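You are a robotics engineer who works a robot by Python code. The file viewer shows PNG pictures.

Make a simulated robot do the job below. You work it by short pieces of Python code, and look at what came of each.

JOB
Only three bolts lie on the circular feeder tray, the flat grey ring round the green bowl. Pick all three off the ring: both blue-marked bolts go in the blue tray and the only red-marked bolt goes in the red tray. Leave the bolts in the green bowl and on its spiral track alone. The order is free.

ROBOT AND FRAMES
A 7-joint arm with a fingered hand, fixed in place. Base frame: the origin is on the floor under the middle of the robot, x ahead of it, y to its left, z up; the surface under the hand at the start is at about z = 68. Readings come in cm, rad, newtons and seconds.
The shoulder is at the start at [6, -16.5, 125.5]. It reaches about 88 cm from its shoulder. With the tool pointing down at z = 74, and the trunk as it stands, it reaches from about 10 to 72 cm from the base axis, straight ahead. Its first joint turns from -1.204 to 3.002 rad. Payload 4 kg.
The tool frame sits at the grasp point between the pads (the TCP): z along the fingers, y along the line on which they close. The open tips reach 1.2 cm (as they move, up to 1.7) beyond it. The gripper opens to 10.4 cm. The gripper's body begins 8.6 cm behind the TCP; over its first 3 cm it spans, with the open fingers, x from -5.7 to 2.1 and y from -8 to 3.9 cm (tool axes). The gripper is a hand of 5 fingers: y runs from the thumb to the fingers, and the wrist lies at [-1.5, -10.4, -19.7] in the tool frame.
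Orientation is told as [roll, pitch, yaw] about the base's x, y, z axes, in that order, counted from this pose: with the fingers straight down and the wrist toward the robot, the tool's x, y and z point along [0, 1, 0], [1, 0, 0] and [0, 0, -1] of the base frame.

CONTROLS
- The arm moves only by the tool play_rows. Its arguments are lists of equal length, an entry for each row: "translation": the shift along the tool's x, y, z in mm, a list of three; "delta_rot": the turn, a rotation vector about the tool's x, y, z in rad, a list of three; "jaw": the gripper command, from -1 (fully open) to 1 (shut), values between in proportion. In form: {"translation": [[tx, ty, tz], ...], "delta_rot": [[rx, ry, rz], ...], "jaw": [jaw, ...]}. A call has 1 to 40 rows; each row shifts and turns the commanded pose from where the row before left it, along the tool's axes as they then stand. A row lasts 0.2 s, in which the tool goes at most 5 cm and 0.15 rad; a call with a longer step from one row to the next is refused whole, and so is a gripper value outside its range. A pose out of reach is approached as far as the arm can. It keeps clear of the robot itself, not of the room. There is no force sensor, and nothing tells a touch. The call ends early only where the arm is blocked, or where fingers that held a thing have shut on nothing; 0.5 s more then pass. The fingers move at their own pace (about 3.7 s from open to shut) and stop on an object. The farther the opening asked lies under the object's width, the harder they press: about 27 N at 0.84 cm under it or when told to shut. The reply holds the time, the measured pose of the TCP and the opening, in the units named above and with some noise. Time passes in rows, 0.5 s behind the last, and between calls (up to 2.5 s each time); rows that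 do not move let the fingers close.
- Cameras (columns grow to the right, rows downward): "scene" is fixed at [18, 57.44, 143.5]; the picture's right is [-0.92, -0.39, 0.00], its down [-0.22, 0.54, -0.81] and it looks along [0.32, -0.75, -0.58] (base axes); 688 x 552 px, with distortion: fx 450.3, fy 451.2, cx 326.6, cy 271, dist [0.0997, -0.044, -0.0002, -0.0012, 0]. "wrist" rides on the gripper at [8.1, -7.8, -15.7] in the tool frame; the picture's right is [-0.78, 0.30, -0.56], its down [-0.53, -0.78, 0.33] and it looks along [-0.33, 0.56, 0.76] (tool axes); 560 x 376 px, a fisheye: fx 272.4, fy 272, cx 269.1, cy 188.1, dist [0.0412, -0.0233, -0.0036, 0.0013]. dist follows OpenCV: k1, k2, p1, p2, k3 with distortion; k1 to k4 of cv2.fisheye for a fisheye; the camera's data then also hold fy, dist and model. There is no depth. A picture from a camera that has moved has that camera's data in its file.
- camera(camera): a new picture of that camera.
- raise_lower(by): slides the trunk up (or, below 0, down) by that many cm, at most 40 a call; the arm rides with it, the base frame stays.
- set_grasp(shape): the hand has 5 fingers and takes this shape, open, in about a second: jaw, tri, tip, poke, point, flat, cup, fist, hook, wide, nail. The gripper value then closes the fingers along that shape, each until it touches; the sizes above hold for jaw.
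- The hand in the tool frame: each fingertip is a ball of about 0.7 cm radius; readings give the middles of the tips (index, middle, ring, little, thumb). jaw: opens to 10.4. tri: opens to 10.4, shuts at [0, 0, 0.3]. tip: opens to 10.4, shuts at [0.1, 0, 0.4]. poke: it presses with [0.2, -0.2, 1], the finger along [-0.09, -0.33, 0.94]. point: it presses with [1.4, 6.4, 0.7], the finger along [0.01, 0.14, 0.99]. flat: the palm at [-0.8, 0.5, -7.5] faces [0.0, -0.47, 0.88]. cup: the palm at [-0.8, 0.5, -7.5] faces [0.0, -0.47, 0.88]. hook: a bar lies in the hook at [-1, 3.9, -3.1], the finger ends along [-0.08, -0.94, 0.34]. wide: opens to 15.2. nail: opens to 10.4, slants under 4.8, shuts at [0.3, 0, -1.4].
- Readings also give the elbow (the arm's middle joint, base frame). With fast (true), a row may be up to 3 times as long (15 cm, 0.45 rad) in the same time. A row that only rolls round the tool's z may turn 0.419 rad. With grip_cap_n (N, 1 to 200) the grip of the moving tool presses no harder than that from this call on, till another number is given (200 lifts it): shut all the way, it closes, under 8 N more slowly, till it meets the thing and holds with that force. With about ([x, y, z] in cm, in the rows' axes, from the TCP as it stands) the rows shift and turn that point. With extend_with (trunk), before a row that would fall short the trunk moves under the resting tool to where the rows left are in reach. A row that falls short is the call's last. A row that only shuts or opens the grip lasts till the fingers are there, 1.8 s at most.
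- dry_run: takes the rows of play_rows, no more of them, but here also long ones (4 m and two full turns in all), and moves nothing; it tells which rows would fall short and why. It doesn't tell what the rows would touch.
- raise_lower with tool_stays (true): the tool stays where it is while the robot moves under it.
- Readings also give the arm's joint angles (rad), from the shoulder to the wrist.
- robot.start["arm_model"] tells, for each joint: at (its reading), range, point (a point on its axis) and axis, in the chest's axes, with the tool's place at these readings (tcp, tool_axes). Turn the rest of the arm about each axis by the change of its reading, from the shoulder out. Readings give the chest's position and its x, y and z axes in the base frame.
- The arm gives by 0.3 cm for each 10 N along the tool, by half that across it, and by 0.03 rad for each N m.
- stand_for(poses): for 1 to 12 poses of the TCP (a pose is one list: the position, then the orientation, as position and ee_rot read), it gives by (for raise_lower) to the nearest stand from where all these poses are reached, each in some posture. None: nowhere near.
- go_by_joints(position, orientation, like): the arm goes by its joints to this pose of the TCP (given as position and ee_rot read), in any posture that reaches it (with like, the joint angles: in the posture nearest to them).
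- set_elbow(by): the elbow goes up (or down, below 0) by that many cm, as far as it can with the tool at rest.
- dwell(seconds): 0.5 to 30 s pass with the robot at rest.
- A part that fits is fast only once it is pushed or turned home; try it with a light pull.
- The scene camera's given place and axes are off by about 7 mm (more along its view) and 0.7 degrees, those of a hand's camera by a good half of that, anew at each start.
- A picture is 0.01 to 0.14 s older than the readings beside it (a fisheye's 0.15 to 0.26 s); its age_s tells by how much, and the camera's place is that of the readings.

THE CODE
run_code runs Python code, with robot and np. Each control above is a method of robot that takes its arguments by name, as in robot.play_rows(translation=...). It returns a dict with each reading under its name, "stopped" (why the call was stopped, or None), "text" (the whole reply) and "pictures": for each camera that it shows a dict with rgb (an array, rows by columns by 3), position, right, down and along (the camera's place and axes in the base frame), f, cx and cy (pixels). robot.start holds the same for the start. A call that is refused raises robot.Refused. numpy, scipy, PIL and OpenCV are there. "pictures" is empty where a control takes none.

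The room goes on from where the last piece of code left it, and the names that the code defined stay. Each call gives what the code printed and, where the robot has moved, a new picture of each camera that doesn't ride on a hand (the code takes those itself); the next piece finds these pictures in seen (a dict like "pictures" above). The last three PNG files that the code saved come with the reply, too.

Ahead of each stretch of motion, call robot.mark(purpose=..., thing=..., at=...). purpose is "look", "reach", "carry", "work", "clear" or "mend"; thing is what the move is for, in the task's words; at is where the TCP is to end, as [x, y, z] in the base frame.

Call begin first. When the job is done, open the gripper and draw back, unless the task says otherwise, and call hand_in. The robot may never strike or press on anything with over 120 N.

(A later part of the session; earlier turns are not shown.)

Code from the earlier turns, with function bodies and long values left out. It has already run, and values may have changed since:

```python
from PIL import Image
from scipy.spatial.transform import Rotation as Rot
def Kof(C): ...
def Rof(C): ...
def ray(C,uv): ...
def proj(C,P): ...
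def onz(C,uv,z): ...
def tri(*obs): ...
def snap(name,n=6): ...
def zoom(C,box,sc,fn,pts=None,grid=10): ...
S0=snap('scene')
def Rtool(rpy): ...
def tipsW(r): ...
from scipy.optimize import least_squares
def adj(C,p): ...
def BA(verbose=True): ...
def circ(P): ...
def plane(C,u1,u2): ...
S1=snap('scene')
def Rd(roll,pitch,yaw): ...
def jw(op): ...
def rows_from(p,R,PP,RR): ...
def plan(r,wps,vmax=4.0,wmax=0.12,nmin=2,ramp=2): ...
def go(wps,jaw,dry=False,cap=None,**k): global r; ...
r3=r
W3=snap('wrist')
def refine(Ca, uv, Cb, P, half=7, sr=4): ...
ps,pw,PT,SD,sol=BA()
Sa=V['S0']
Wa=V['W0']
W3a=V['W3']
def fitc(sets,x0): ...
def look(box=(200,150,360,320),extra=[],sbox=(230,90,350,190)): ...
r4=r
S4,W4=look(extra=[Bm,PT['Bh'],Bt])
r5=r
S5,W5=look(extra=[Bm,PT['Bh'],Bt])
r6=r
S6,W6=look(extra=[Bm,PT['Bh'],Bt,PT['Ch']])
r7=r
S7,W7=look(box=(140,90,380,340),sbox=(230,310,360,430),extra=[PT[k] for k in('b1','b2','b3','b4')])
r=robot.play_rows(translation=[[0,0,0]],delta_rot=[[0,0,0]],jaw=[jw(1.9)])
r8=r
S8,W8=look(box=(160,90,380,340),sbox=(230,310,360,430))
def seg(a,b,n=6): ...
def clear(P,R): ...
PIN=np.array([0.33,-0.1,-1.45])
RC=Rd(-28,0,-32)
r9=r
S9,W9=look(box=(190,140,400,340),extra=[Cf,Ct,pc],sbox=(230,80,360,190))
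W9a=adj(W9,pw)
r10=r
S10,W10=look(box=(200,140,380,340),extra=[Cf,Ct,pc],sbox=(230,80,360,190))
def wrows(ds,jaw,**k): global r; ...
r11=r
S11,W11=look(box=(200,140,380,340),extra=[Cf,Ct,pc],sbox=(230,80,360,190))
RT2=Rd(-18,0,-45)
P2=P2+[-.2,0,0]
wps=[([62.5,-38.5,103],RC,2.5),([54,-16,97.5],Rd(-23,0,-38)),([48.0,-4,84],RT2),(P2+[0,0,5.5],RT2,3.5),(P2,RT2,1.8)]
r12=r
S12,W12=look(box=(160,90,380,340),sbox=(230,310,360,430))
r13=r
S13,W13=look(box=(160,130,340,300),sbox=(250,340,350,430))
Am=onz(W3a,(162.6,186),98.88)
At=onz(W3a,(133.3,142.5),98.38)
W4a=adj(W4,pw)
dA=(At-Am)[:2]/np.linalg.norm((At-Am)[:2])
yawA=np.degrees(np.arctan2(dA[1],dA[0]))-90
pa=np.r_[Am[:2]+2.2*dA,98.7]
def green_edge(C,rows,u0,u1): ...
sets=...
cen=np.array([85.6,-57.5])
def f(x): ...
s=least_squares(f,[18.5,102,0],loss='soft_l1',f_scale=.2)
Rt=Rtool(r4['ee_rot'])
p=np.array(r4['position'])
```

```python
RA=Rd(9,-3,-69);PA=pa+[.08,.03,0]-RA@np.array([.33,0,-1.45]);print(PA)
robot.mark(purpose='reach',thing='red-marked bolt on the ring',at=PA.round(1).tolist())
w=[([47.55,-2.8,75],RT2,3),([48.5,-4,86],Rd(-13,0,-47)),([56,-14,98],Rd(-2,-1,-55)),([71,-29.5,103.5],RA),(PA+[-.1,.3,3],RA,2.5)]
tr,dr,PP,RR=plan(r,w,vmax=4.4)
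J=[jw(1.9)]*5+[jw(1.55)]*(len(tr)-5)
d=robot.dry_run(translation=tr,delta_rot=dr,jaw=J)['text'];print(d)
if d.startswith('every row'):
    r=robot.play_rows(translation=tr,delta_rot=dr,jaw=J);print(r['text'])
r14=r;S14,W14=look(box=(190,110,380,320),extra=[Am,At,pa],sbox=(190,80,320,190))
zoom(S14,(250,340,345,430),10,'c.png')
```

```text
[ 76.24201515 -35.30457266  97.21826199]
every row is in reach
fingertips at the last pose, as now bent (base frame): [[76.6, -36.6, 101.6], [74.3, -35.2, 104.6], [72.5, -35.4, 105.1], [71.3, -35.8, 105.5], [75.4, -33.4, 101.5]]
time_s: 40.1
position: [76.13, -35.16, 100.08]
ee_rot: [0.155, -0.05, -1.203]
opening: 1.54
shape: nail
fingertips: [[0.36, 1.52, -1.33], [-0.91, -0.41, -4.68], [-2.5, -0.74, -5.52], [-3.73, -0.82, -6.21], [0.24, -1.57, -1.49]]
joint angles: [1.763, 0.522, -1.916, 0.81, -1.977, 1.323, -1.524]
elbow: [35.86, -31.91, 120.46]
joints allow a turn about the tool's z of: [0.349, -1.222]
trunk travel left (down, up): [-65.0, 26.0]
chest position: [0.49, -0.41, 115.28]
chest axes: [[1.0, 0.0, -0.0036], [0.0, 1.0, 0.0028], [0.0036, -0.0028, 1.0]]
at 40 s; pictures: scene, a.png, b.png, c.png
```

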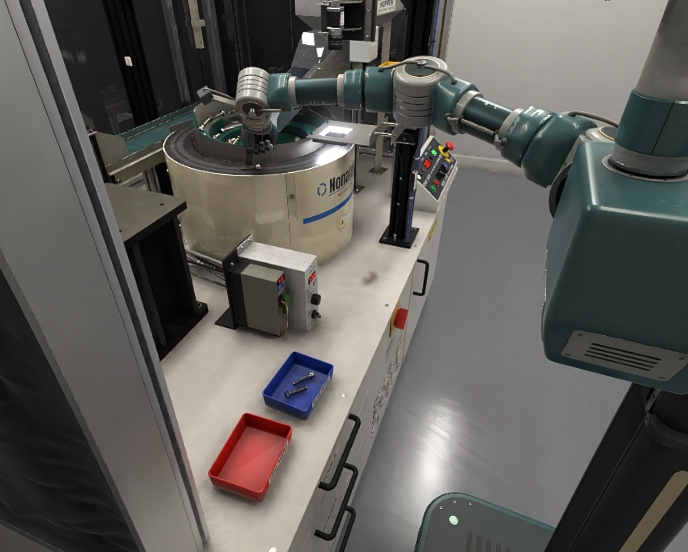

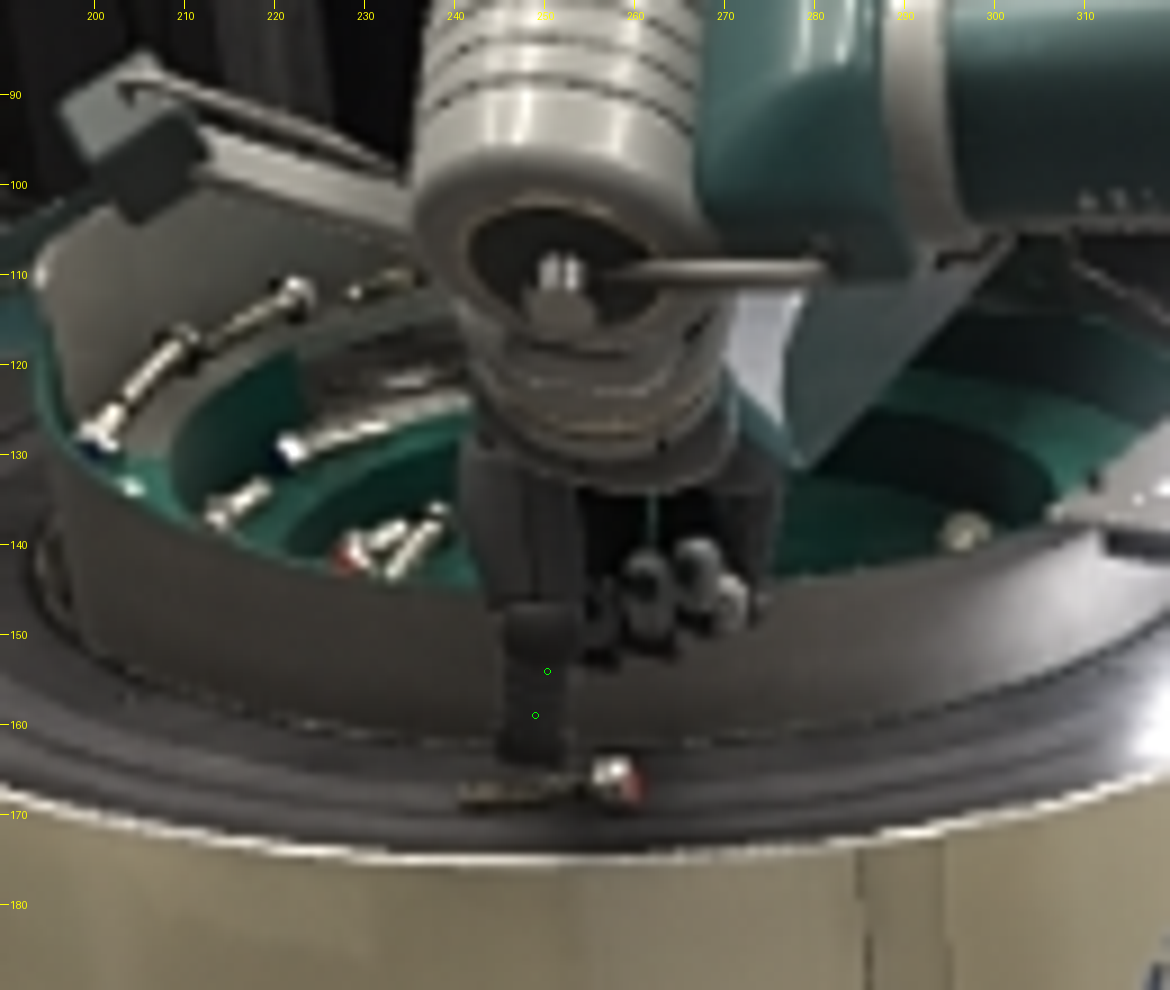

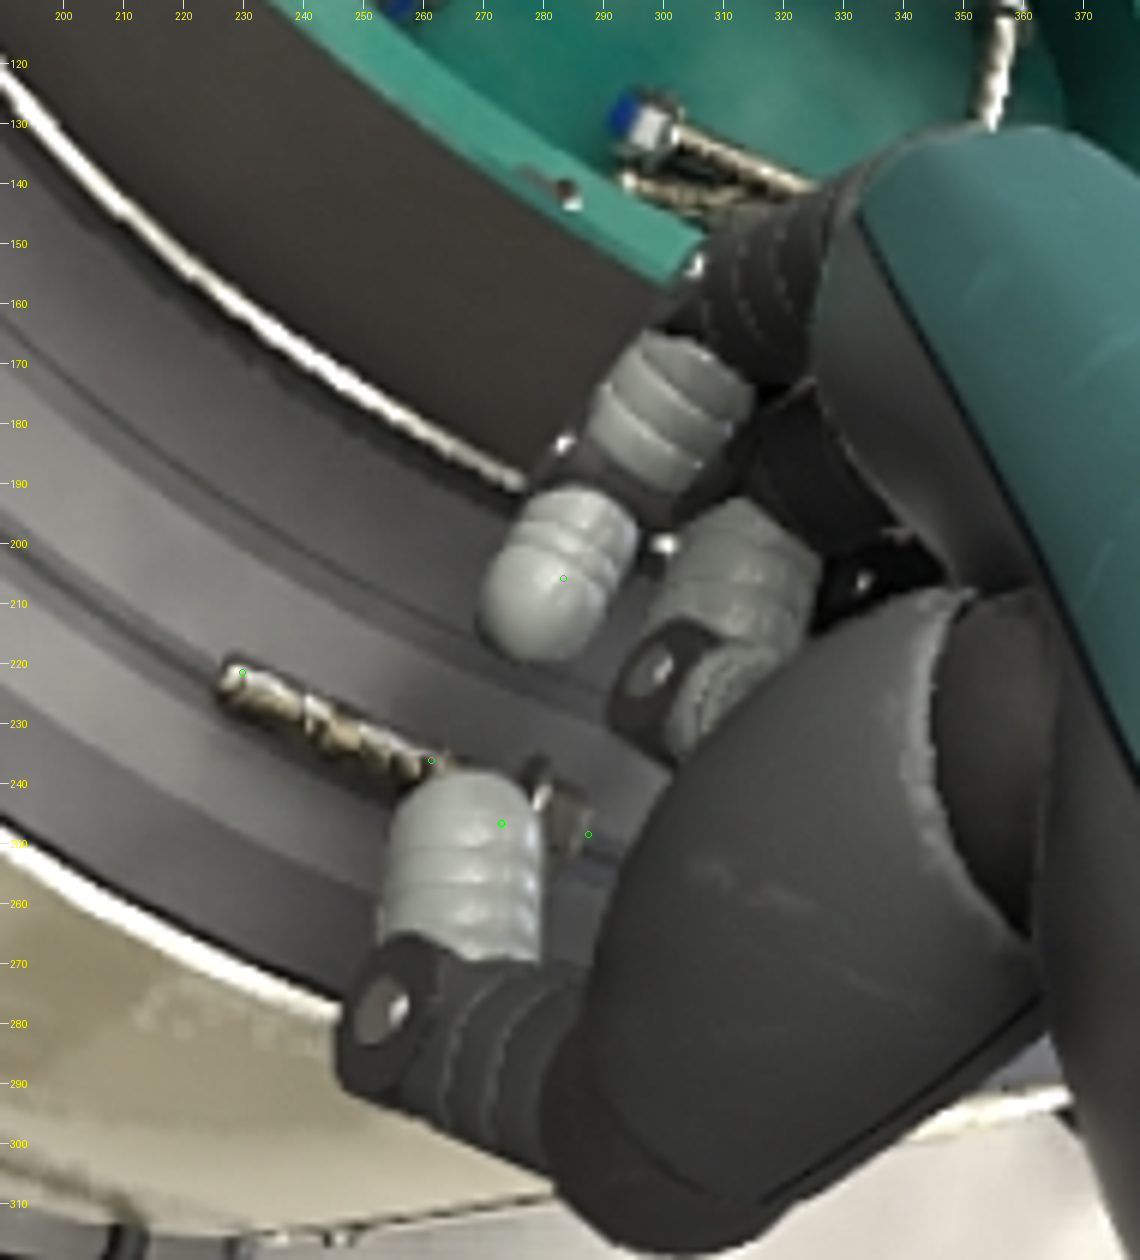

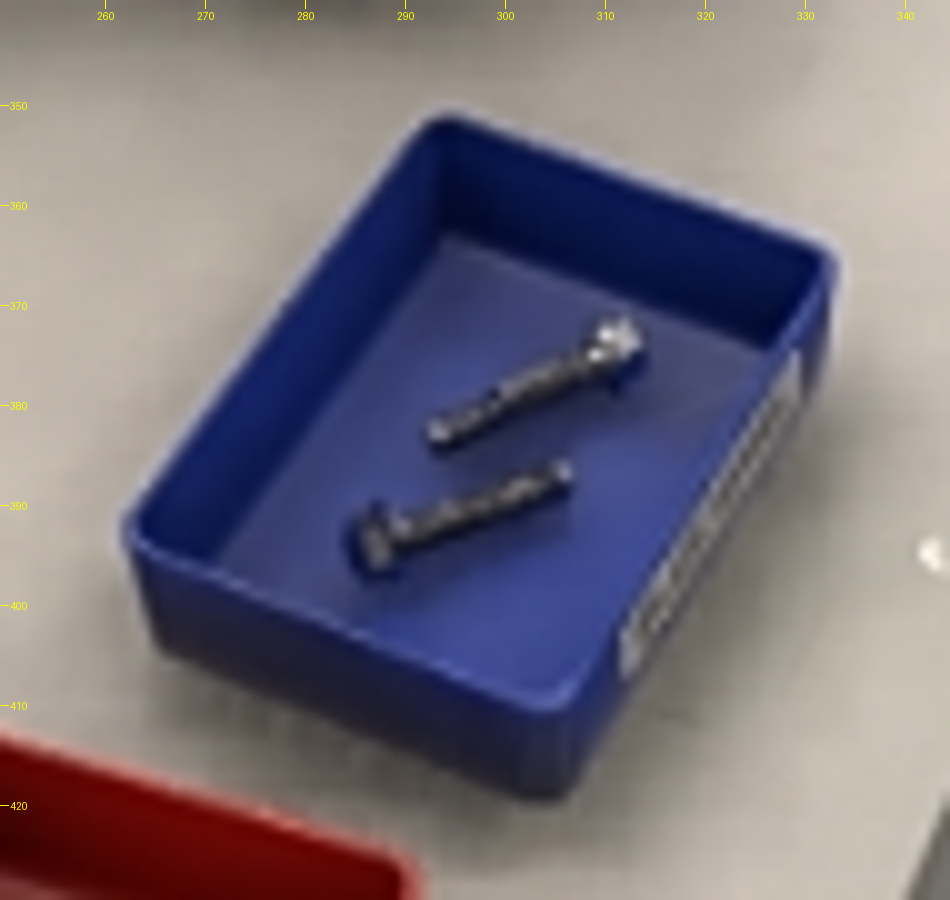

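```python
L=[(r3,W3),(r4,W4),(r5,W5),(r6,W6),(r7,W7),(r8,W8),(r9,W9),(r10,W10),(r11,W11),(r12,W12),(r13,W13),(r14,W14)]
tp=np.array([Rtool(a['ee_rot']).T@(b['position']-a['position']) for a,b in L]);print(tp.mean(0).round(2),tp.std(0).round(2),tp[-1].round(2))
Rc=Rot.from_matrix([Rtool(a['ee_rot']).T@Rof(b) for a,b in L]).mean().as_matrix()
def camat(a,W):
    D=dict(W);R=Rtool(a['ee_rot']);D['position']=a['position']+R@tp.mean(0);D['right'],D['down'],D['along']=(R@Rc).T;return adj(D,pw)
for C in (adj(W14,pw),camat(r14,W14)):
    print(onz(C,(227.5,223),98.38),onz(C,(256,236.3),98.6),onz(C,(286,249),98.88))
print(At,Am)
```

```text
[  8.12  -7.83 -15.67] [0.08 0.08 0.1 ] [  8.16  -7.95 -15.54]
[ 78.65952621 -34.16528713  98.38      ] [ 76.5126708  -34.95331793  98.6       ] [ 74.23033814 -35.83654413  98.88      ]
[ 78.6724716  -34.37647348  98.38      ] [ 76.51071067 -35.1772113   98.6       ] [ 74.21187884 -36.07482055  98.88      ]
[ 78.6137247  -34.38073734  98.38      ] [ 74.15304595 -35.96134762  98.88      ]
at 40 s; pictures: none, as the robot has not moved
```

```python
go([(PA+[-.03,.05,0.05],RA)],jw(1.55),vmax=1.0,ramp=1);print(PA)
r15=r;S15,W15=look(box=(210,120,370,300),extra=[Am,At,pa],sbox=(210,110,310,190))
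```

```text
4 rows
time_s: 41.4
position: [75.92, -35.29, 97.41]
ee_rot: [0.155, -0.05, -1.205]
opening: 1.54
shape: nail
fingertips: [[0.36, 1.52, -1.33], [-0.86, -0.43, -4.76], [-2.5, -0.74, -5.52], [-3.73, -0.82, -6.21], [0.24, -1.57, -1.49]]
joint angles: [1.724, 0.531, -1.925, 0.822, -1.993, 1.29, -1.491]
elbow: [35.73, -32.02, 119.26]
joints allow a turn about the tool's z of: [0.349, -1.222]
trunk travel left (down, up): [-65.0, 26.0]
chest position: [0.3, -0.36, 115.48]
chest axes: [[1.0, 0.0, -0.0028], [0.0, 1.0, 0.0026], [0.0028, -0.0026, 1.0]]
[ 76.24201515 -35.30457266  97.21826199]
at 41 s; pictures: scene, a.png, b.png
```

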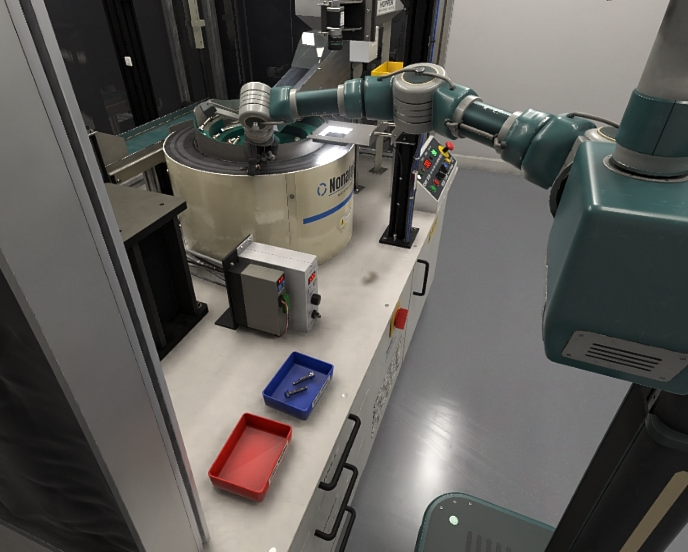

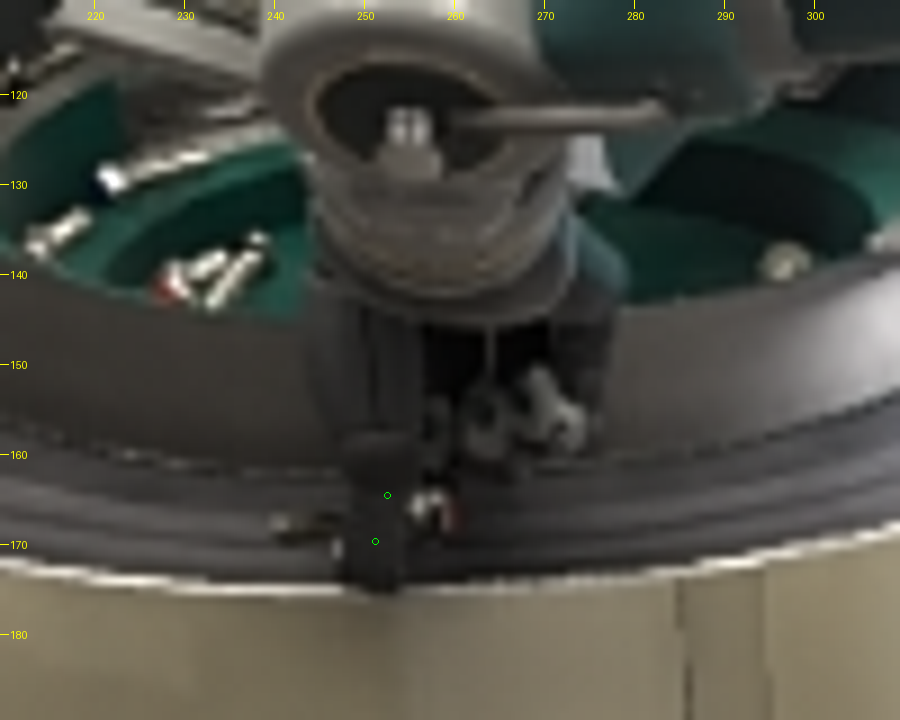

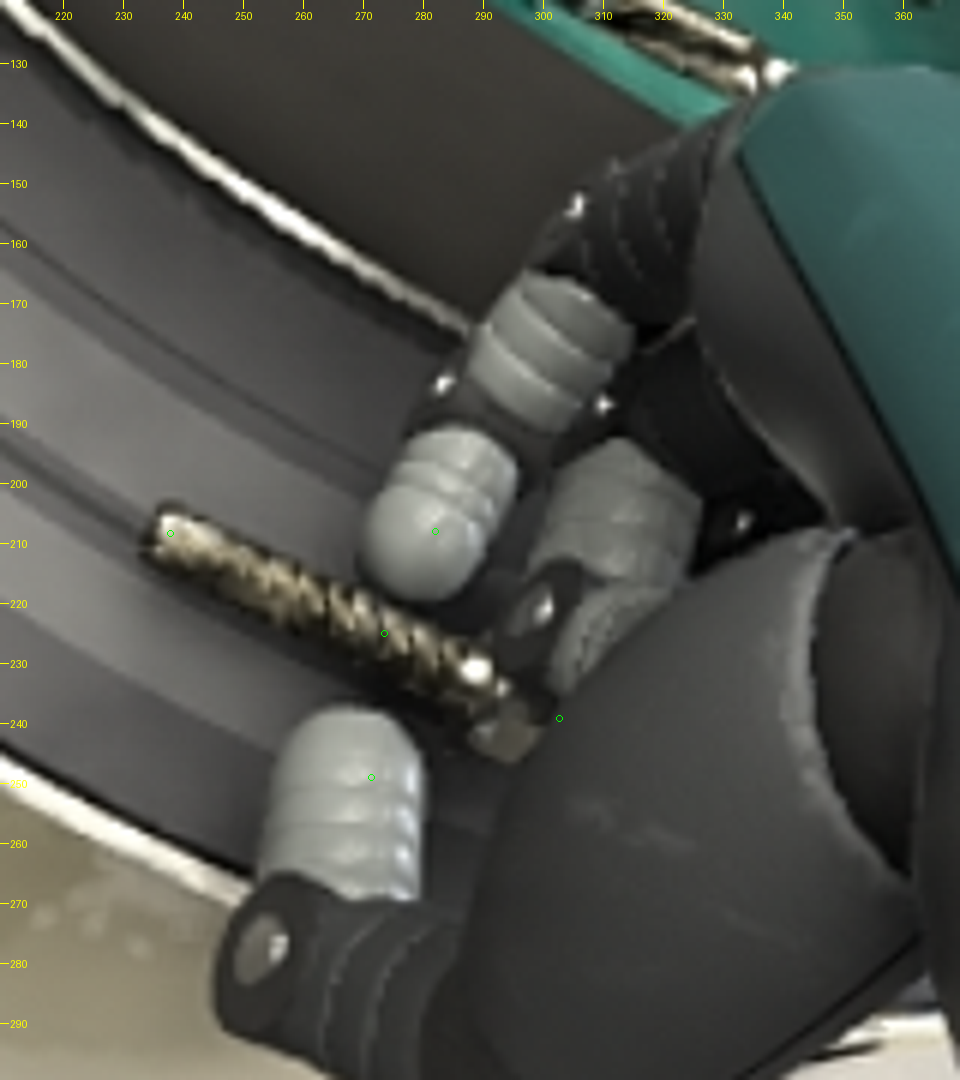

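```python
R=Rtool(r['ee_rot'])
r=robot.play_rows(translation=[(R.T@np.array([2.8,0.2,-1.7])).tolist(),[0,0,0],[0,0,0]],delta_rot=[[0,0,0]]*3,jaw=[jw(1.55),1,1],grip_cap_n=5);print(r['stopped'],r['position'],r['opening'],r['fingertips'])
if r['opening']>0.2:
    robot.mark(purpose='carry',thing='red-marked bolt to the red tray',at=[49,17.2,68.3])
    wrows([[0,0,.6],[0,.05,.8],[0,.1,.8],[-.1,.2,.8],[-.2,.3,.8]],1)
r16=r;S16,W16=look(box=(210,120,370,300),extra=[Am,At,pa],sbox=(210,110,310,190))
RT3=Rd(5,0,-48);P3=np.array([49.1,17.2,69.65])-RT3@PIN
w3=[([72.5,-31,102.5],RA,2.5),([58,-10,98],Rd(7,-1,-58)),([50.5,12,84],RT3),(P3+[0,0,6],RT3,3.5),(P3,RT3,1.8)]
print(P3,go(w3,1,dry=True,vmax=4.2).round(1).tolist())
```

```text
None [76.46, -35.21, 97.26] 0.52 [[0.39, 0.8, -1.42], [-0.83, -0.43, -5.36], [-2.54, -0.71, -6.07], [-3.56, -0.83, -6.64], [0.33, -1.06, -1.69]]
None [75.99, -34.63, 100.78] [0.155, -0.05, -1.205] 0.41 [[0.34, 0.72, -1.4], [-0.88, -0.26, -5.74], [-2.45, -0.66, -6.42], [-3.58, -0.6, -6.89], [0.27, -1.14, -1.56]]
24 every row is in reach
fingertips at the last pose, as now bent (base frame): [[50.1, 16.7, 69.5], [48.1, 16.4, 73.7], [46.7, 15.5, 74.2], [45.9, 14.8, 74.6], [48.8, 18.0, 69.7]]
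[49.01652401 16.99027461 68.17675629] [[75.5, -34.2, 101.2], [74.5, -33.2, 101.9], [72.9, -31.4, 102.5], [70.9, -29.1, 102.4], [68.6, -26.2, 102.0], [66.0, -22.9, 101.4], [63.5, -19.3, 100.6], [61.0, -15.6, 99.6], [59.0, -12.0, 98.6], [57.4, -8.6, 97.5], [56.0, -5.0, 96.1], [54.6, -1.3, 94.2], [53.4, 2.4, 92.1], [52.3, 5.8, 89.7], [51.4, 8.9, 87.2], [50.7, 11.4, 84.7], [50.0, 13.5, 81.9], [49.5, 15.5, 78.7], [49.1, 16.8, 75.6], [49.0, 17.0, 73.2], [49.0, 17.0, 71.2], [49.0, 17.0, 69.5], [49.0, 17.0, 68.6], [49.0, 17.0, 68.2]]
at 45 s; pictures: scene, a.png, b.png
```

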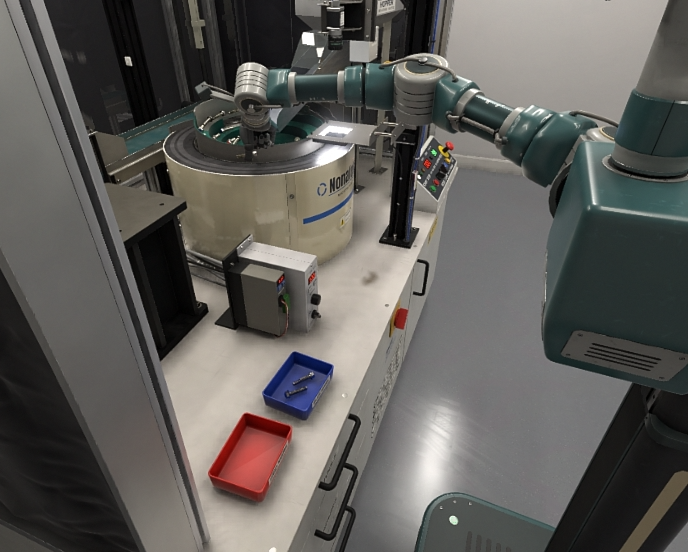

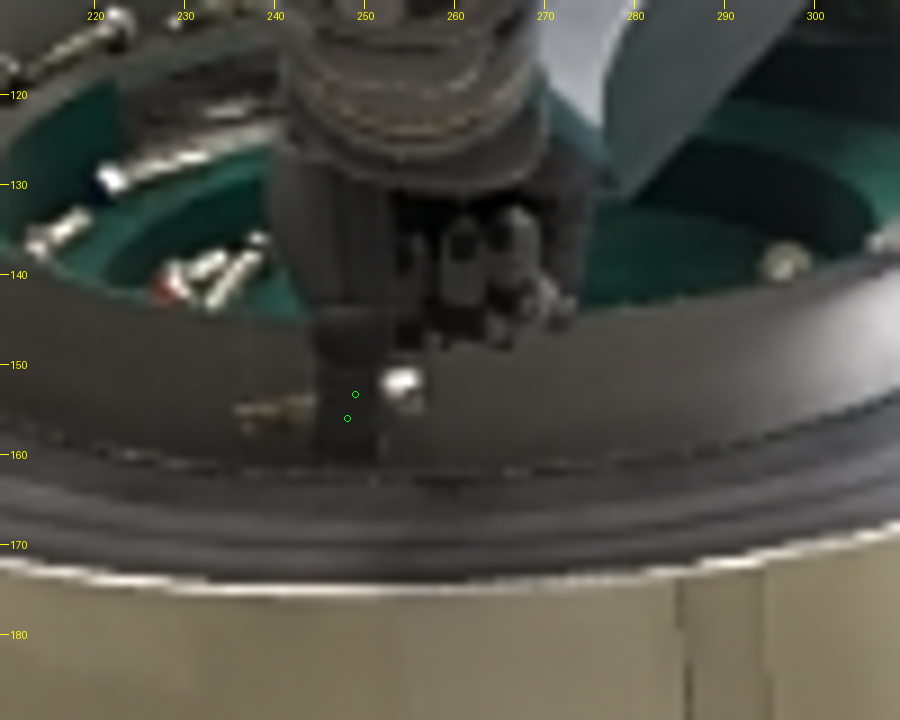

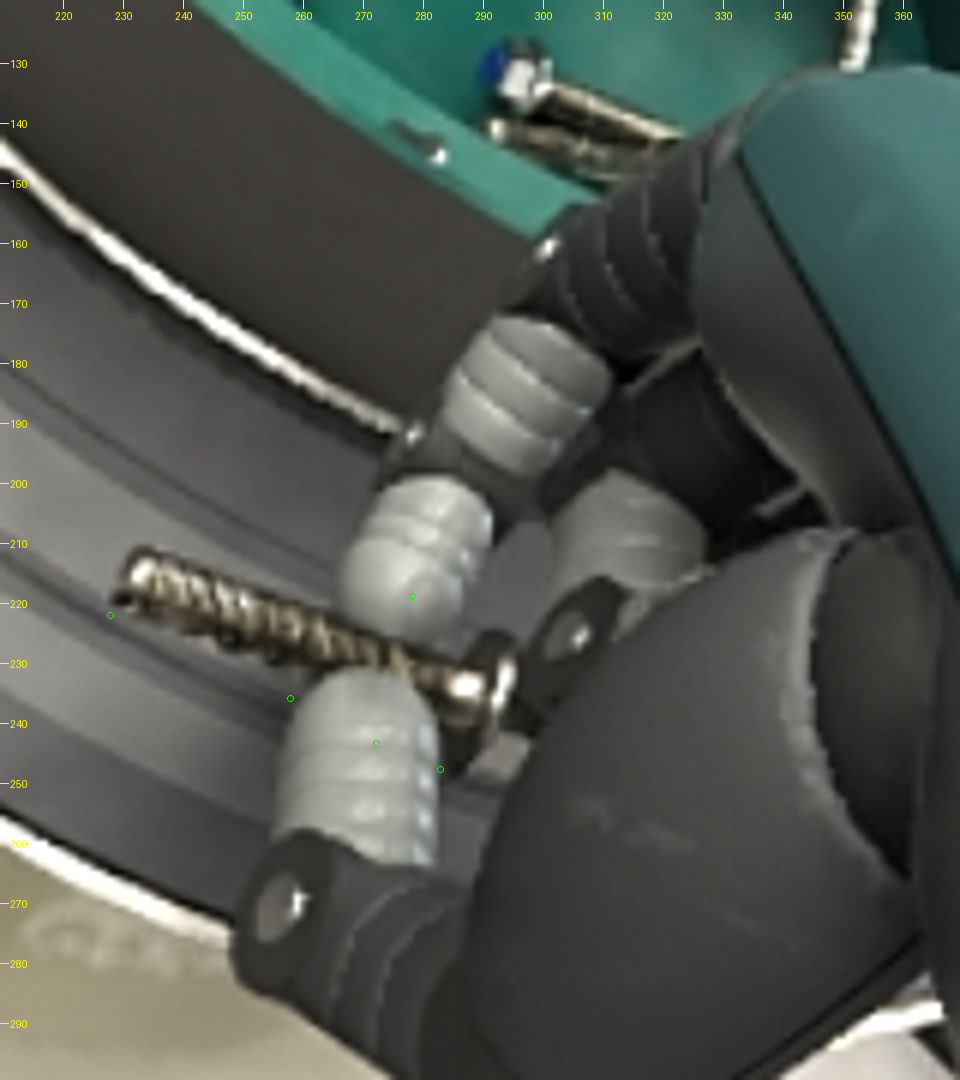

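```python
for u in [(208,545),(204,548),(185,470),(165,385)]: print(u,onz(Sa,u,68).round(1))
for u in [(2,210),(22,192),(60,140),(120,85),(174,37)]: print(u,onz(Wa,u,68).round(1))
Pc=P3+np.array([[8.1,-7.8,-15.7],[-1.5,-10.4,-19.7]])@RT3.T;print(Pc)
zoom(S0,(0,250,300,552),4,'a.png',grid=20,pts=proj(Sa,Pc))
Image.fromarray(W7['rgb']).resize((1120,752),Image.LANCZOS).save('b.png')
```

```text
(208, 545) [48.5 31.7 68. ]
(204, 548) [48.9 32.2 68. ]
(185, 470) [59.2 23.1 68. ]
(165, 385) [74.8  9.2 68. ]
(2, 210) [55.5 30.3 68. ]
(22, 192) [62.1 28.4 68. ]
(60, 140) [78.7 28.8 68. ]
(120, 85) [103.6  27.   68. ]
(174, 37) [135.8  27.6  68. ]
[[48.77699383 27.27053596 84.52297457]
 [39.67113432 22.57022833 87.67105823]]
at 45 s; pictures: a.png, b.png
```

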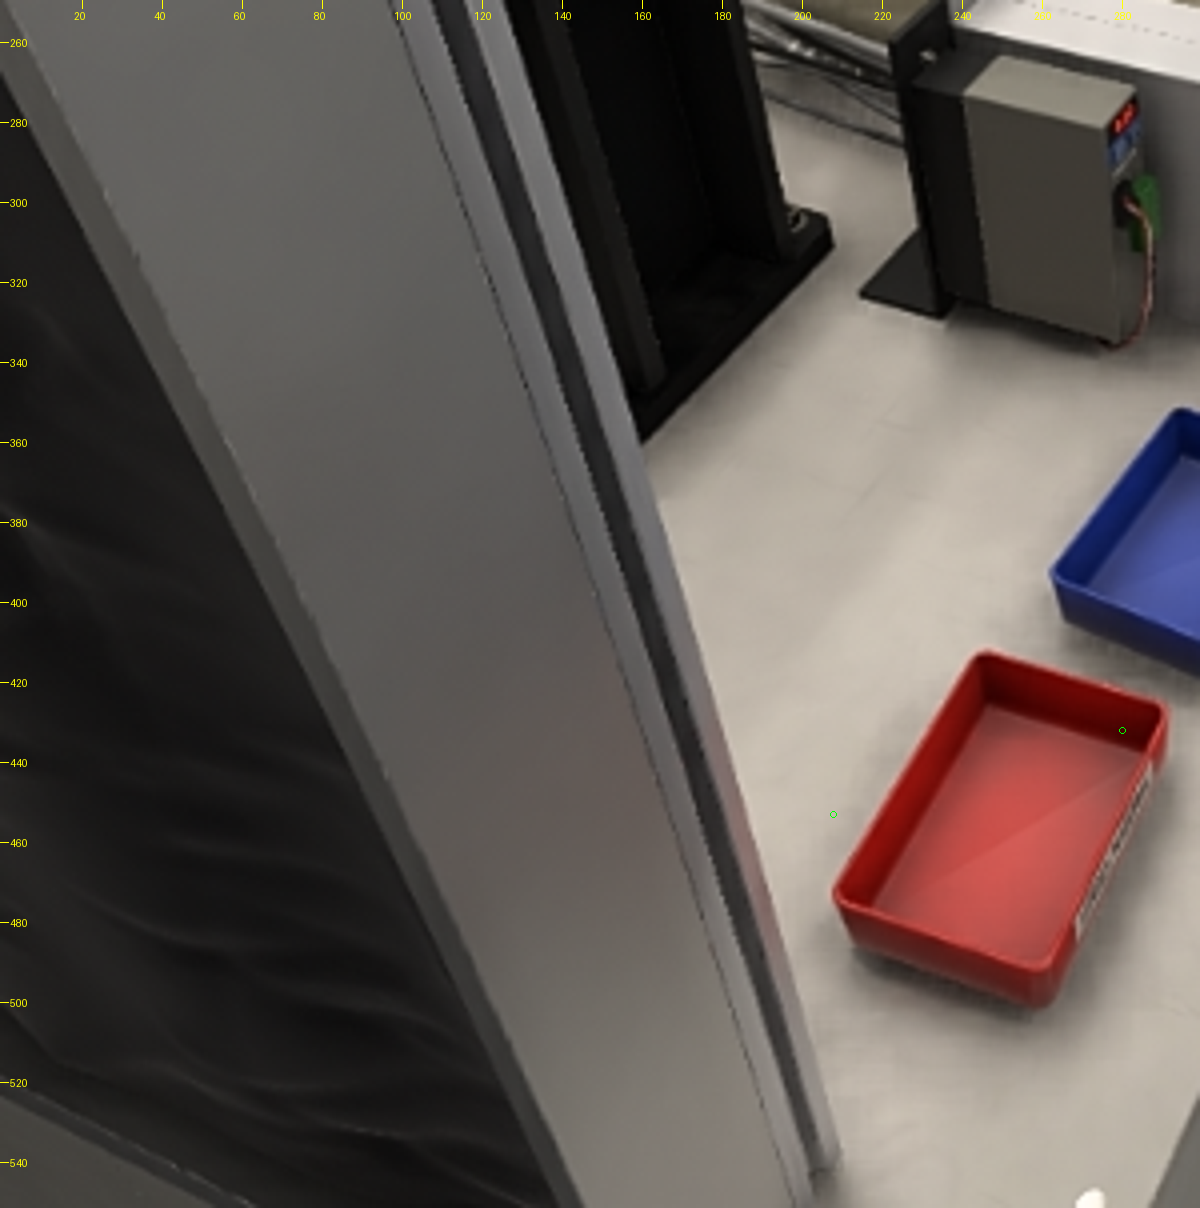

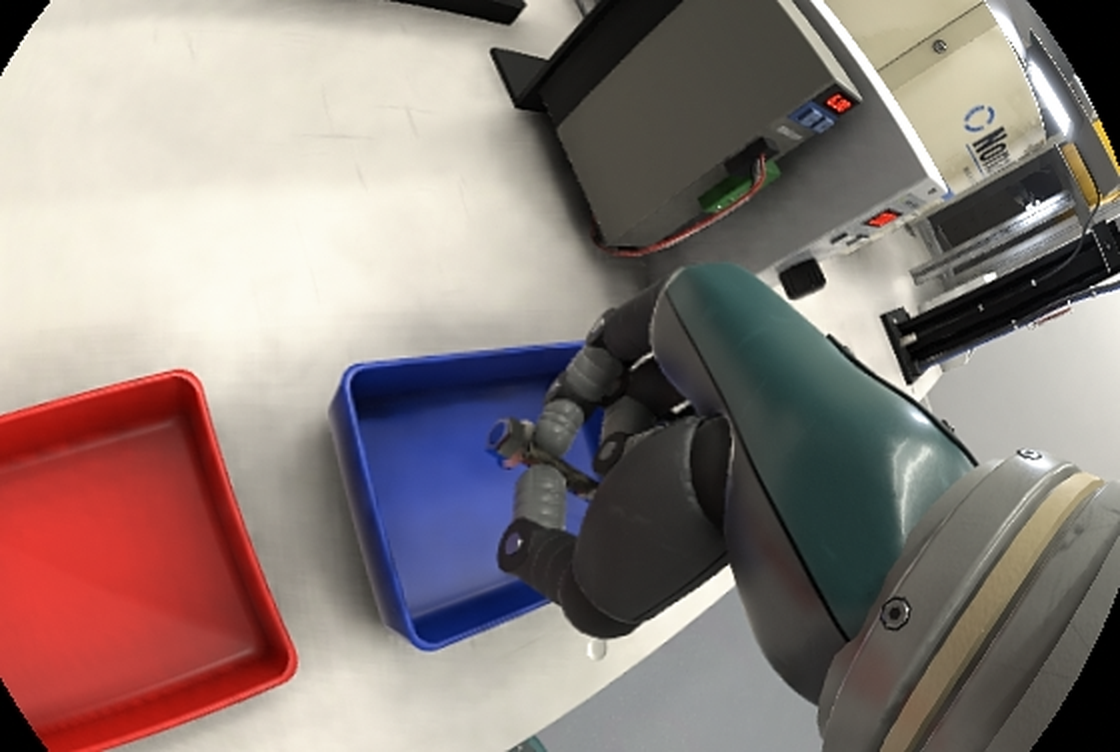

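```python
RT3=Rd(13,0,-55);P3=np.array([49.6,16.6,69.9])-RT3@PIN
print(P3,P3+np.array([[8.1,-7.8,-15.7],[-1.5,-10.4,-19.7]])@RT3.T)
robot.mark(purpose='carry',thing='red-marked bolt to the red tray',at=P3.round(1).tolist())
w3=[([72.5,-31,102.5],RA,2.5),([58,-10,98],Rd(11,-1,-61)),([50.8,11.5,84],RT3),(P3+[0,0,6],RT3,3.5),(P3,RT3,1.8)]
tr,dr,PP,RR=plan(r,w3,vmax=4.2);d=robot.dry_run(translation=tr,delta_rot=dr,jaw=[1]*len(tr))['text'];print(d)
if d.startswith('every row'): go(w3,1,vmax=4.2)
r17=r;S17,W17=look(box=(160,90,380,340),sbox=(180,390,320,510))
```

```text
[49.66115598 16.52074442 68.41292956] [[48.75930822 25.41130561 85.53264312]
 [38.86862361 21.65978762 87.27059325]]
every row is in reach
fingertips at the last pose, as now bent (base frame): [[50.5, 16.1, 69.8], [48.0, 15.6, 73.7], [46.5, 14.9, 74.0], [45.5, 14.2, 74.2], [49.3, 17.5, 70.0]]
24 rows
time_s: 50.0
position: [49.86, 16.72, 68.3]
ee_rot: [0.229, -0.001, -0.961]
opening: 0.38
shape: nail
fingertips: [[0.34, 0.72, -1.4], [-0.88, -0.26, -5.74], [-2.44, -0.48, -6.42], [-3.58, -0.6, -6.89], [0.27, -1.14, -1.56]]
joint angles: [0.991, -0.19, -1.759, 1.133, -2.646, 1.672, -0.597]
elbow: [33.56, -8.06, 96.85]
joints allow a turn about the tool's z of: [1.047, -1.222]
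trunk travel left (down, up): [-65.0, 26.0]
chest position: [0.31, -0.04, 115.36]
chest axes: [[1.0, 0.0, -0.0025], [0.0, 1.0, 0.0001], [0.0025, -0.0001, 1.0]]
at 50 s; pictures: scene, a.png, b.png
```

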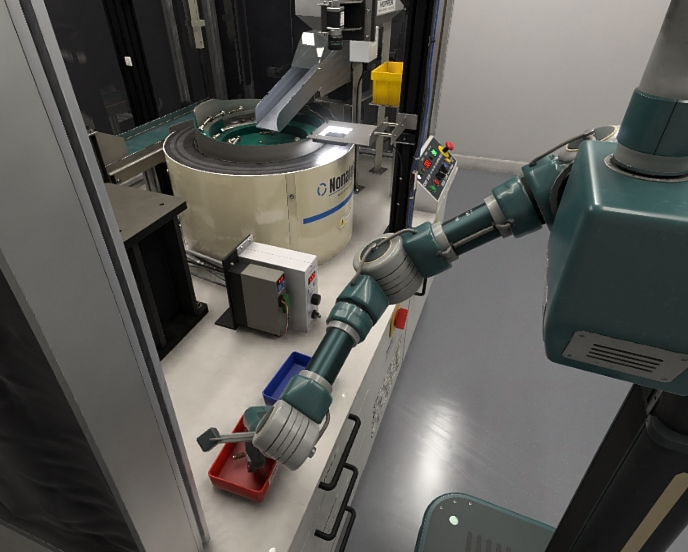

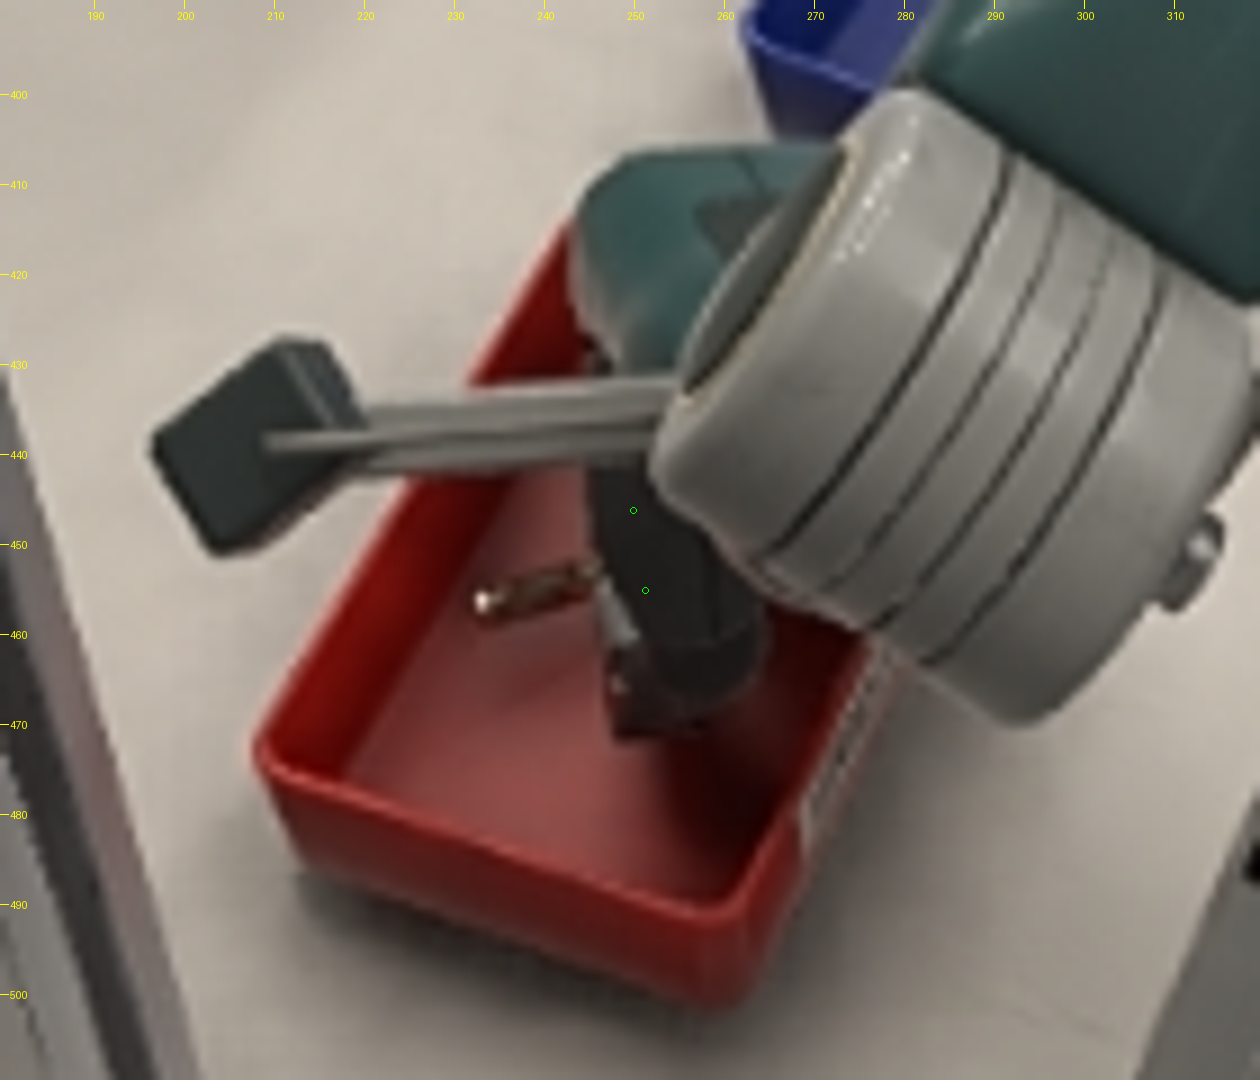

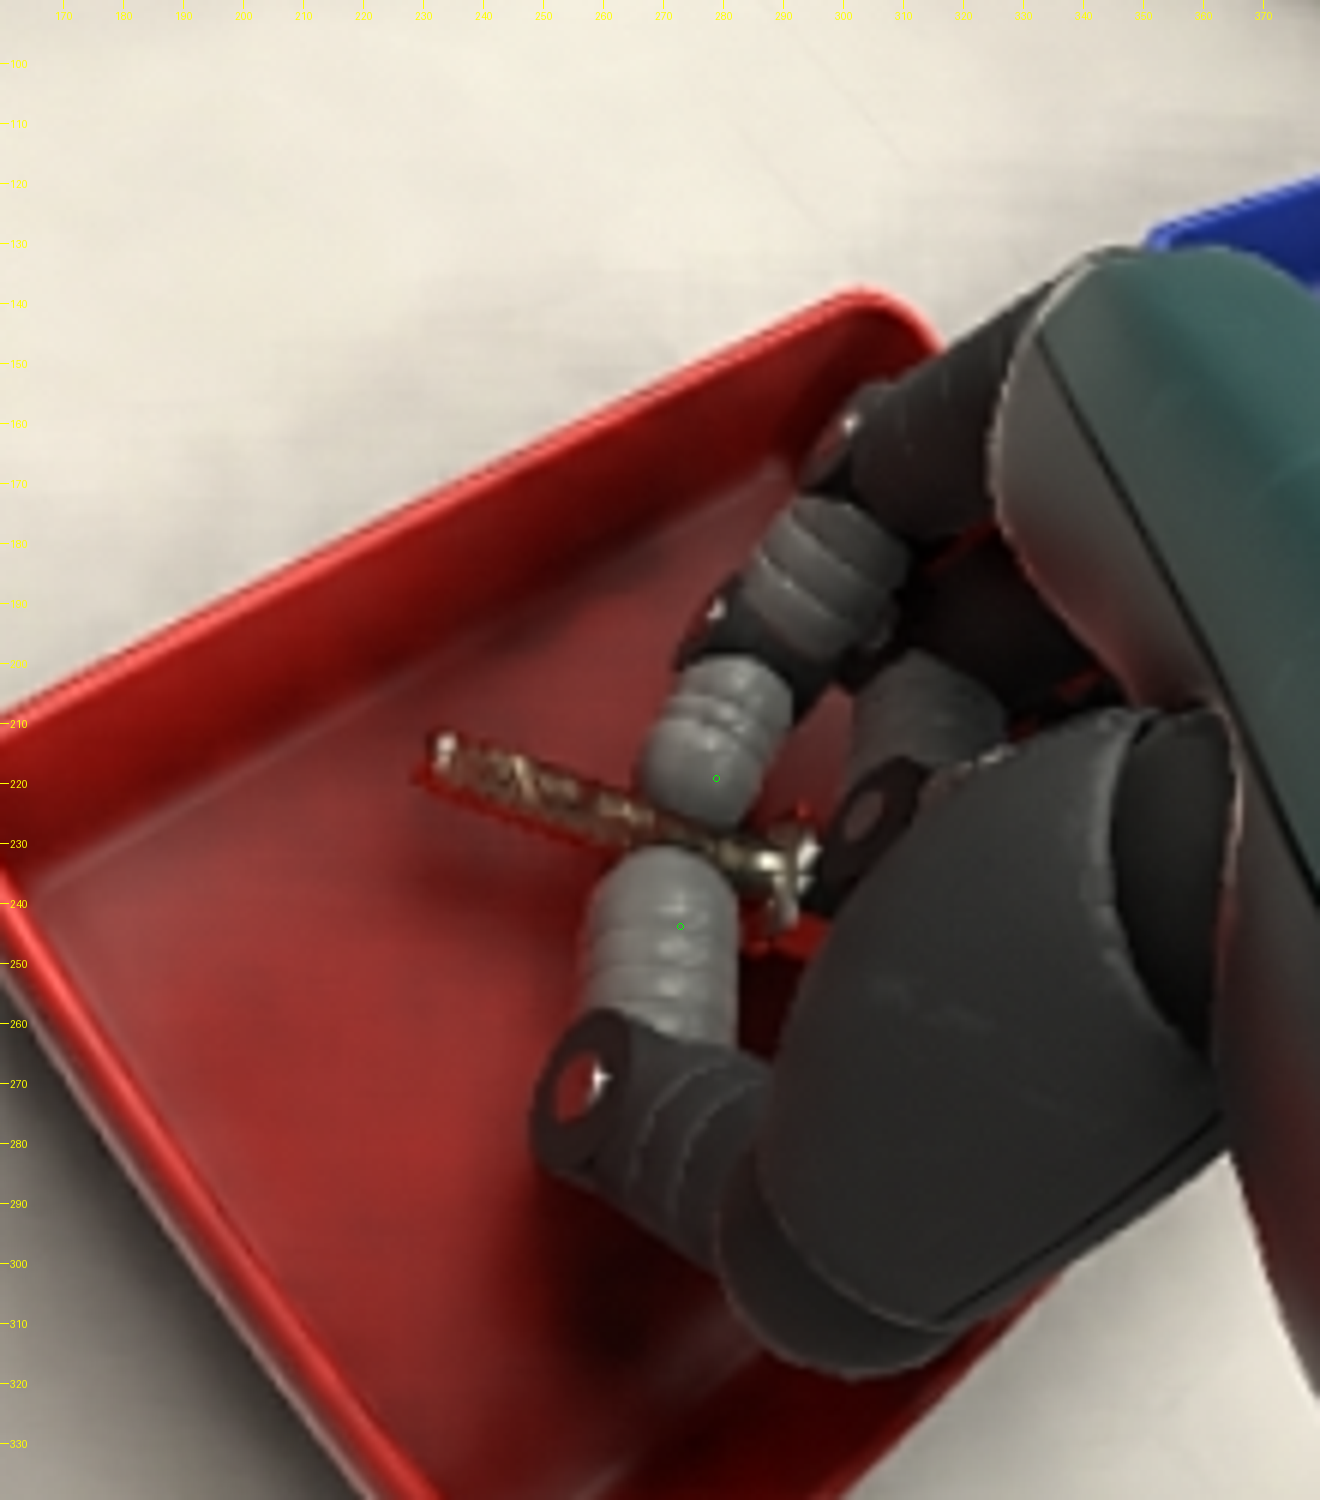

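```python
robot.mark(purpose='clear',thing='red-marked bolt in the red tray',at=[46,4,93])
wrows([[0,0,0]],jw(1.9))
w4=[([49.8,16.6,75],RT3,2.5),([46,4,93],Rd(5,0,-40))]
tr,dr,PP,RR=plan(r,w4,vmax=3.0)
J=[jw(1.9) if P[2]<76.5 else -1 for P in PP]
d=robot.dry_run(translation=tr,delta_rot=dr,jaw=J)['text'];print(d)
if d.startswith('every row'):
    r=robot.play_rows(translation=tr,delta_rot=dr,jaw=J,grip_cap_n=200);print(r['text'])
S18=snap('scene');W18=snap('wrist')
zoom(S18,(195,340,345,510),7,'a.png')
A=np.vstack([S1['rgb'][85:185,155:365],S18['rgb'][85:185,155:365]]);Image.fromarray(A).resize((1260,1200),Image.BICUBIC).save('b.png')
Image.fromarray(W18['rgb']).resize((1400,940),Image.LANCZOS).save('c.png')
```

```text
None [49.97, 16.6, 68.29] [0.229, -0.001, -0.961] 1.92 [[0.26, 1.72, -1.41], [-0.89, -0.44, -4.73], [-2.48, -0.72, -5.55], [-3.69, -0.76, -6.26], [0.22, -1.91, -1.42]]
every row is in reach
fingertips at the last pose, as now bent (base frame): [[47.4, 3.1, 94.5], [44.8, 3.3, 97.7], [43.5, 2.2, 98.4], [42.7, 1.4, 98.9], [44.6, 5.3, 94.5]]
time_s: 55.4
position: [45.97, 4.03, 93.03]
ee_rot: [0.09, 0.002, -0.701]
opening: 9.48
shape: nail
fingertips: [[0.12, 5.46, 0.27], [-0.91, -0.41, -4.72], [-2.48, -0.72, -5.55], [-3.69, -0.76, -6.26], [0.05, -5.94, 0.06]]
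joint angles: [1.717, 0.239, -1.801, 2.009, -1.991, 1.794, -0.661]
elbow: [39.32, -22.66, 120.08]
joints allow a turn about the tool's z of: [4.189, -1.745]
trunk travel left (down, up): [-65.0, 26.0]
chest position: [0.42, 0.0, 115.55]
chest axes: [[1.0, 0.0, -0.0028], [0.0, 1.0, 0.001], [0.0028, -0.001, 1.0]]
at 63 s; pictures: scene, a.png, b.png, c.png
```

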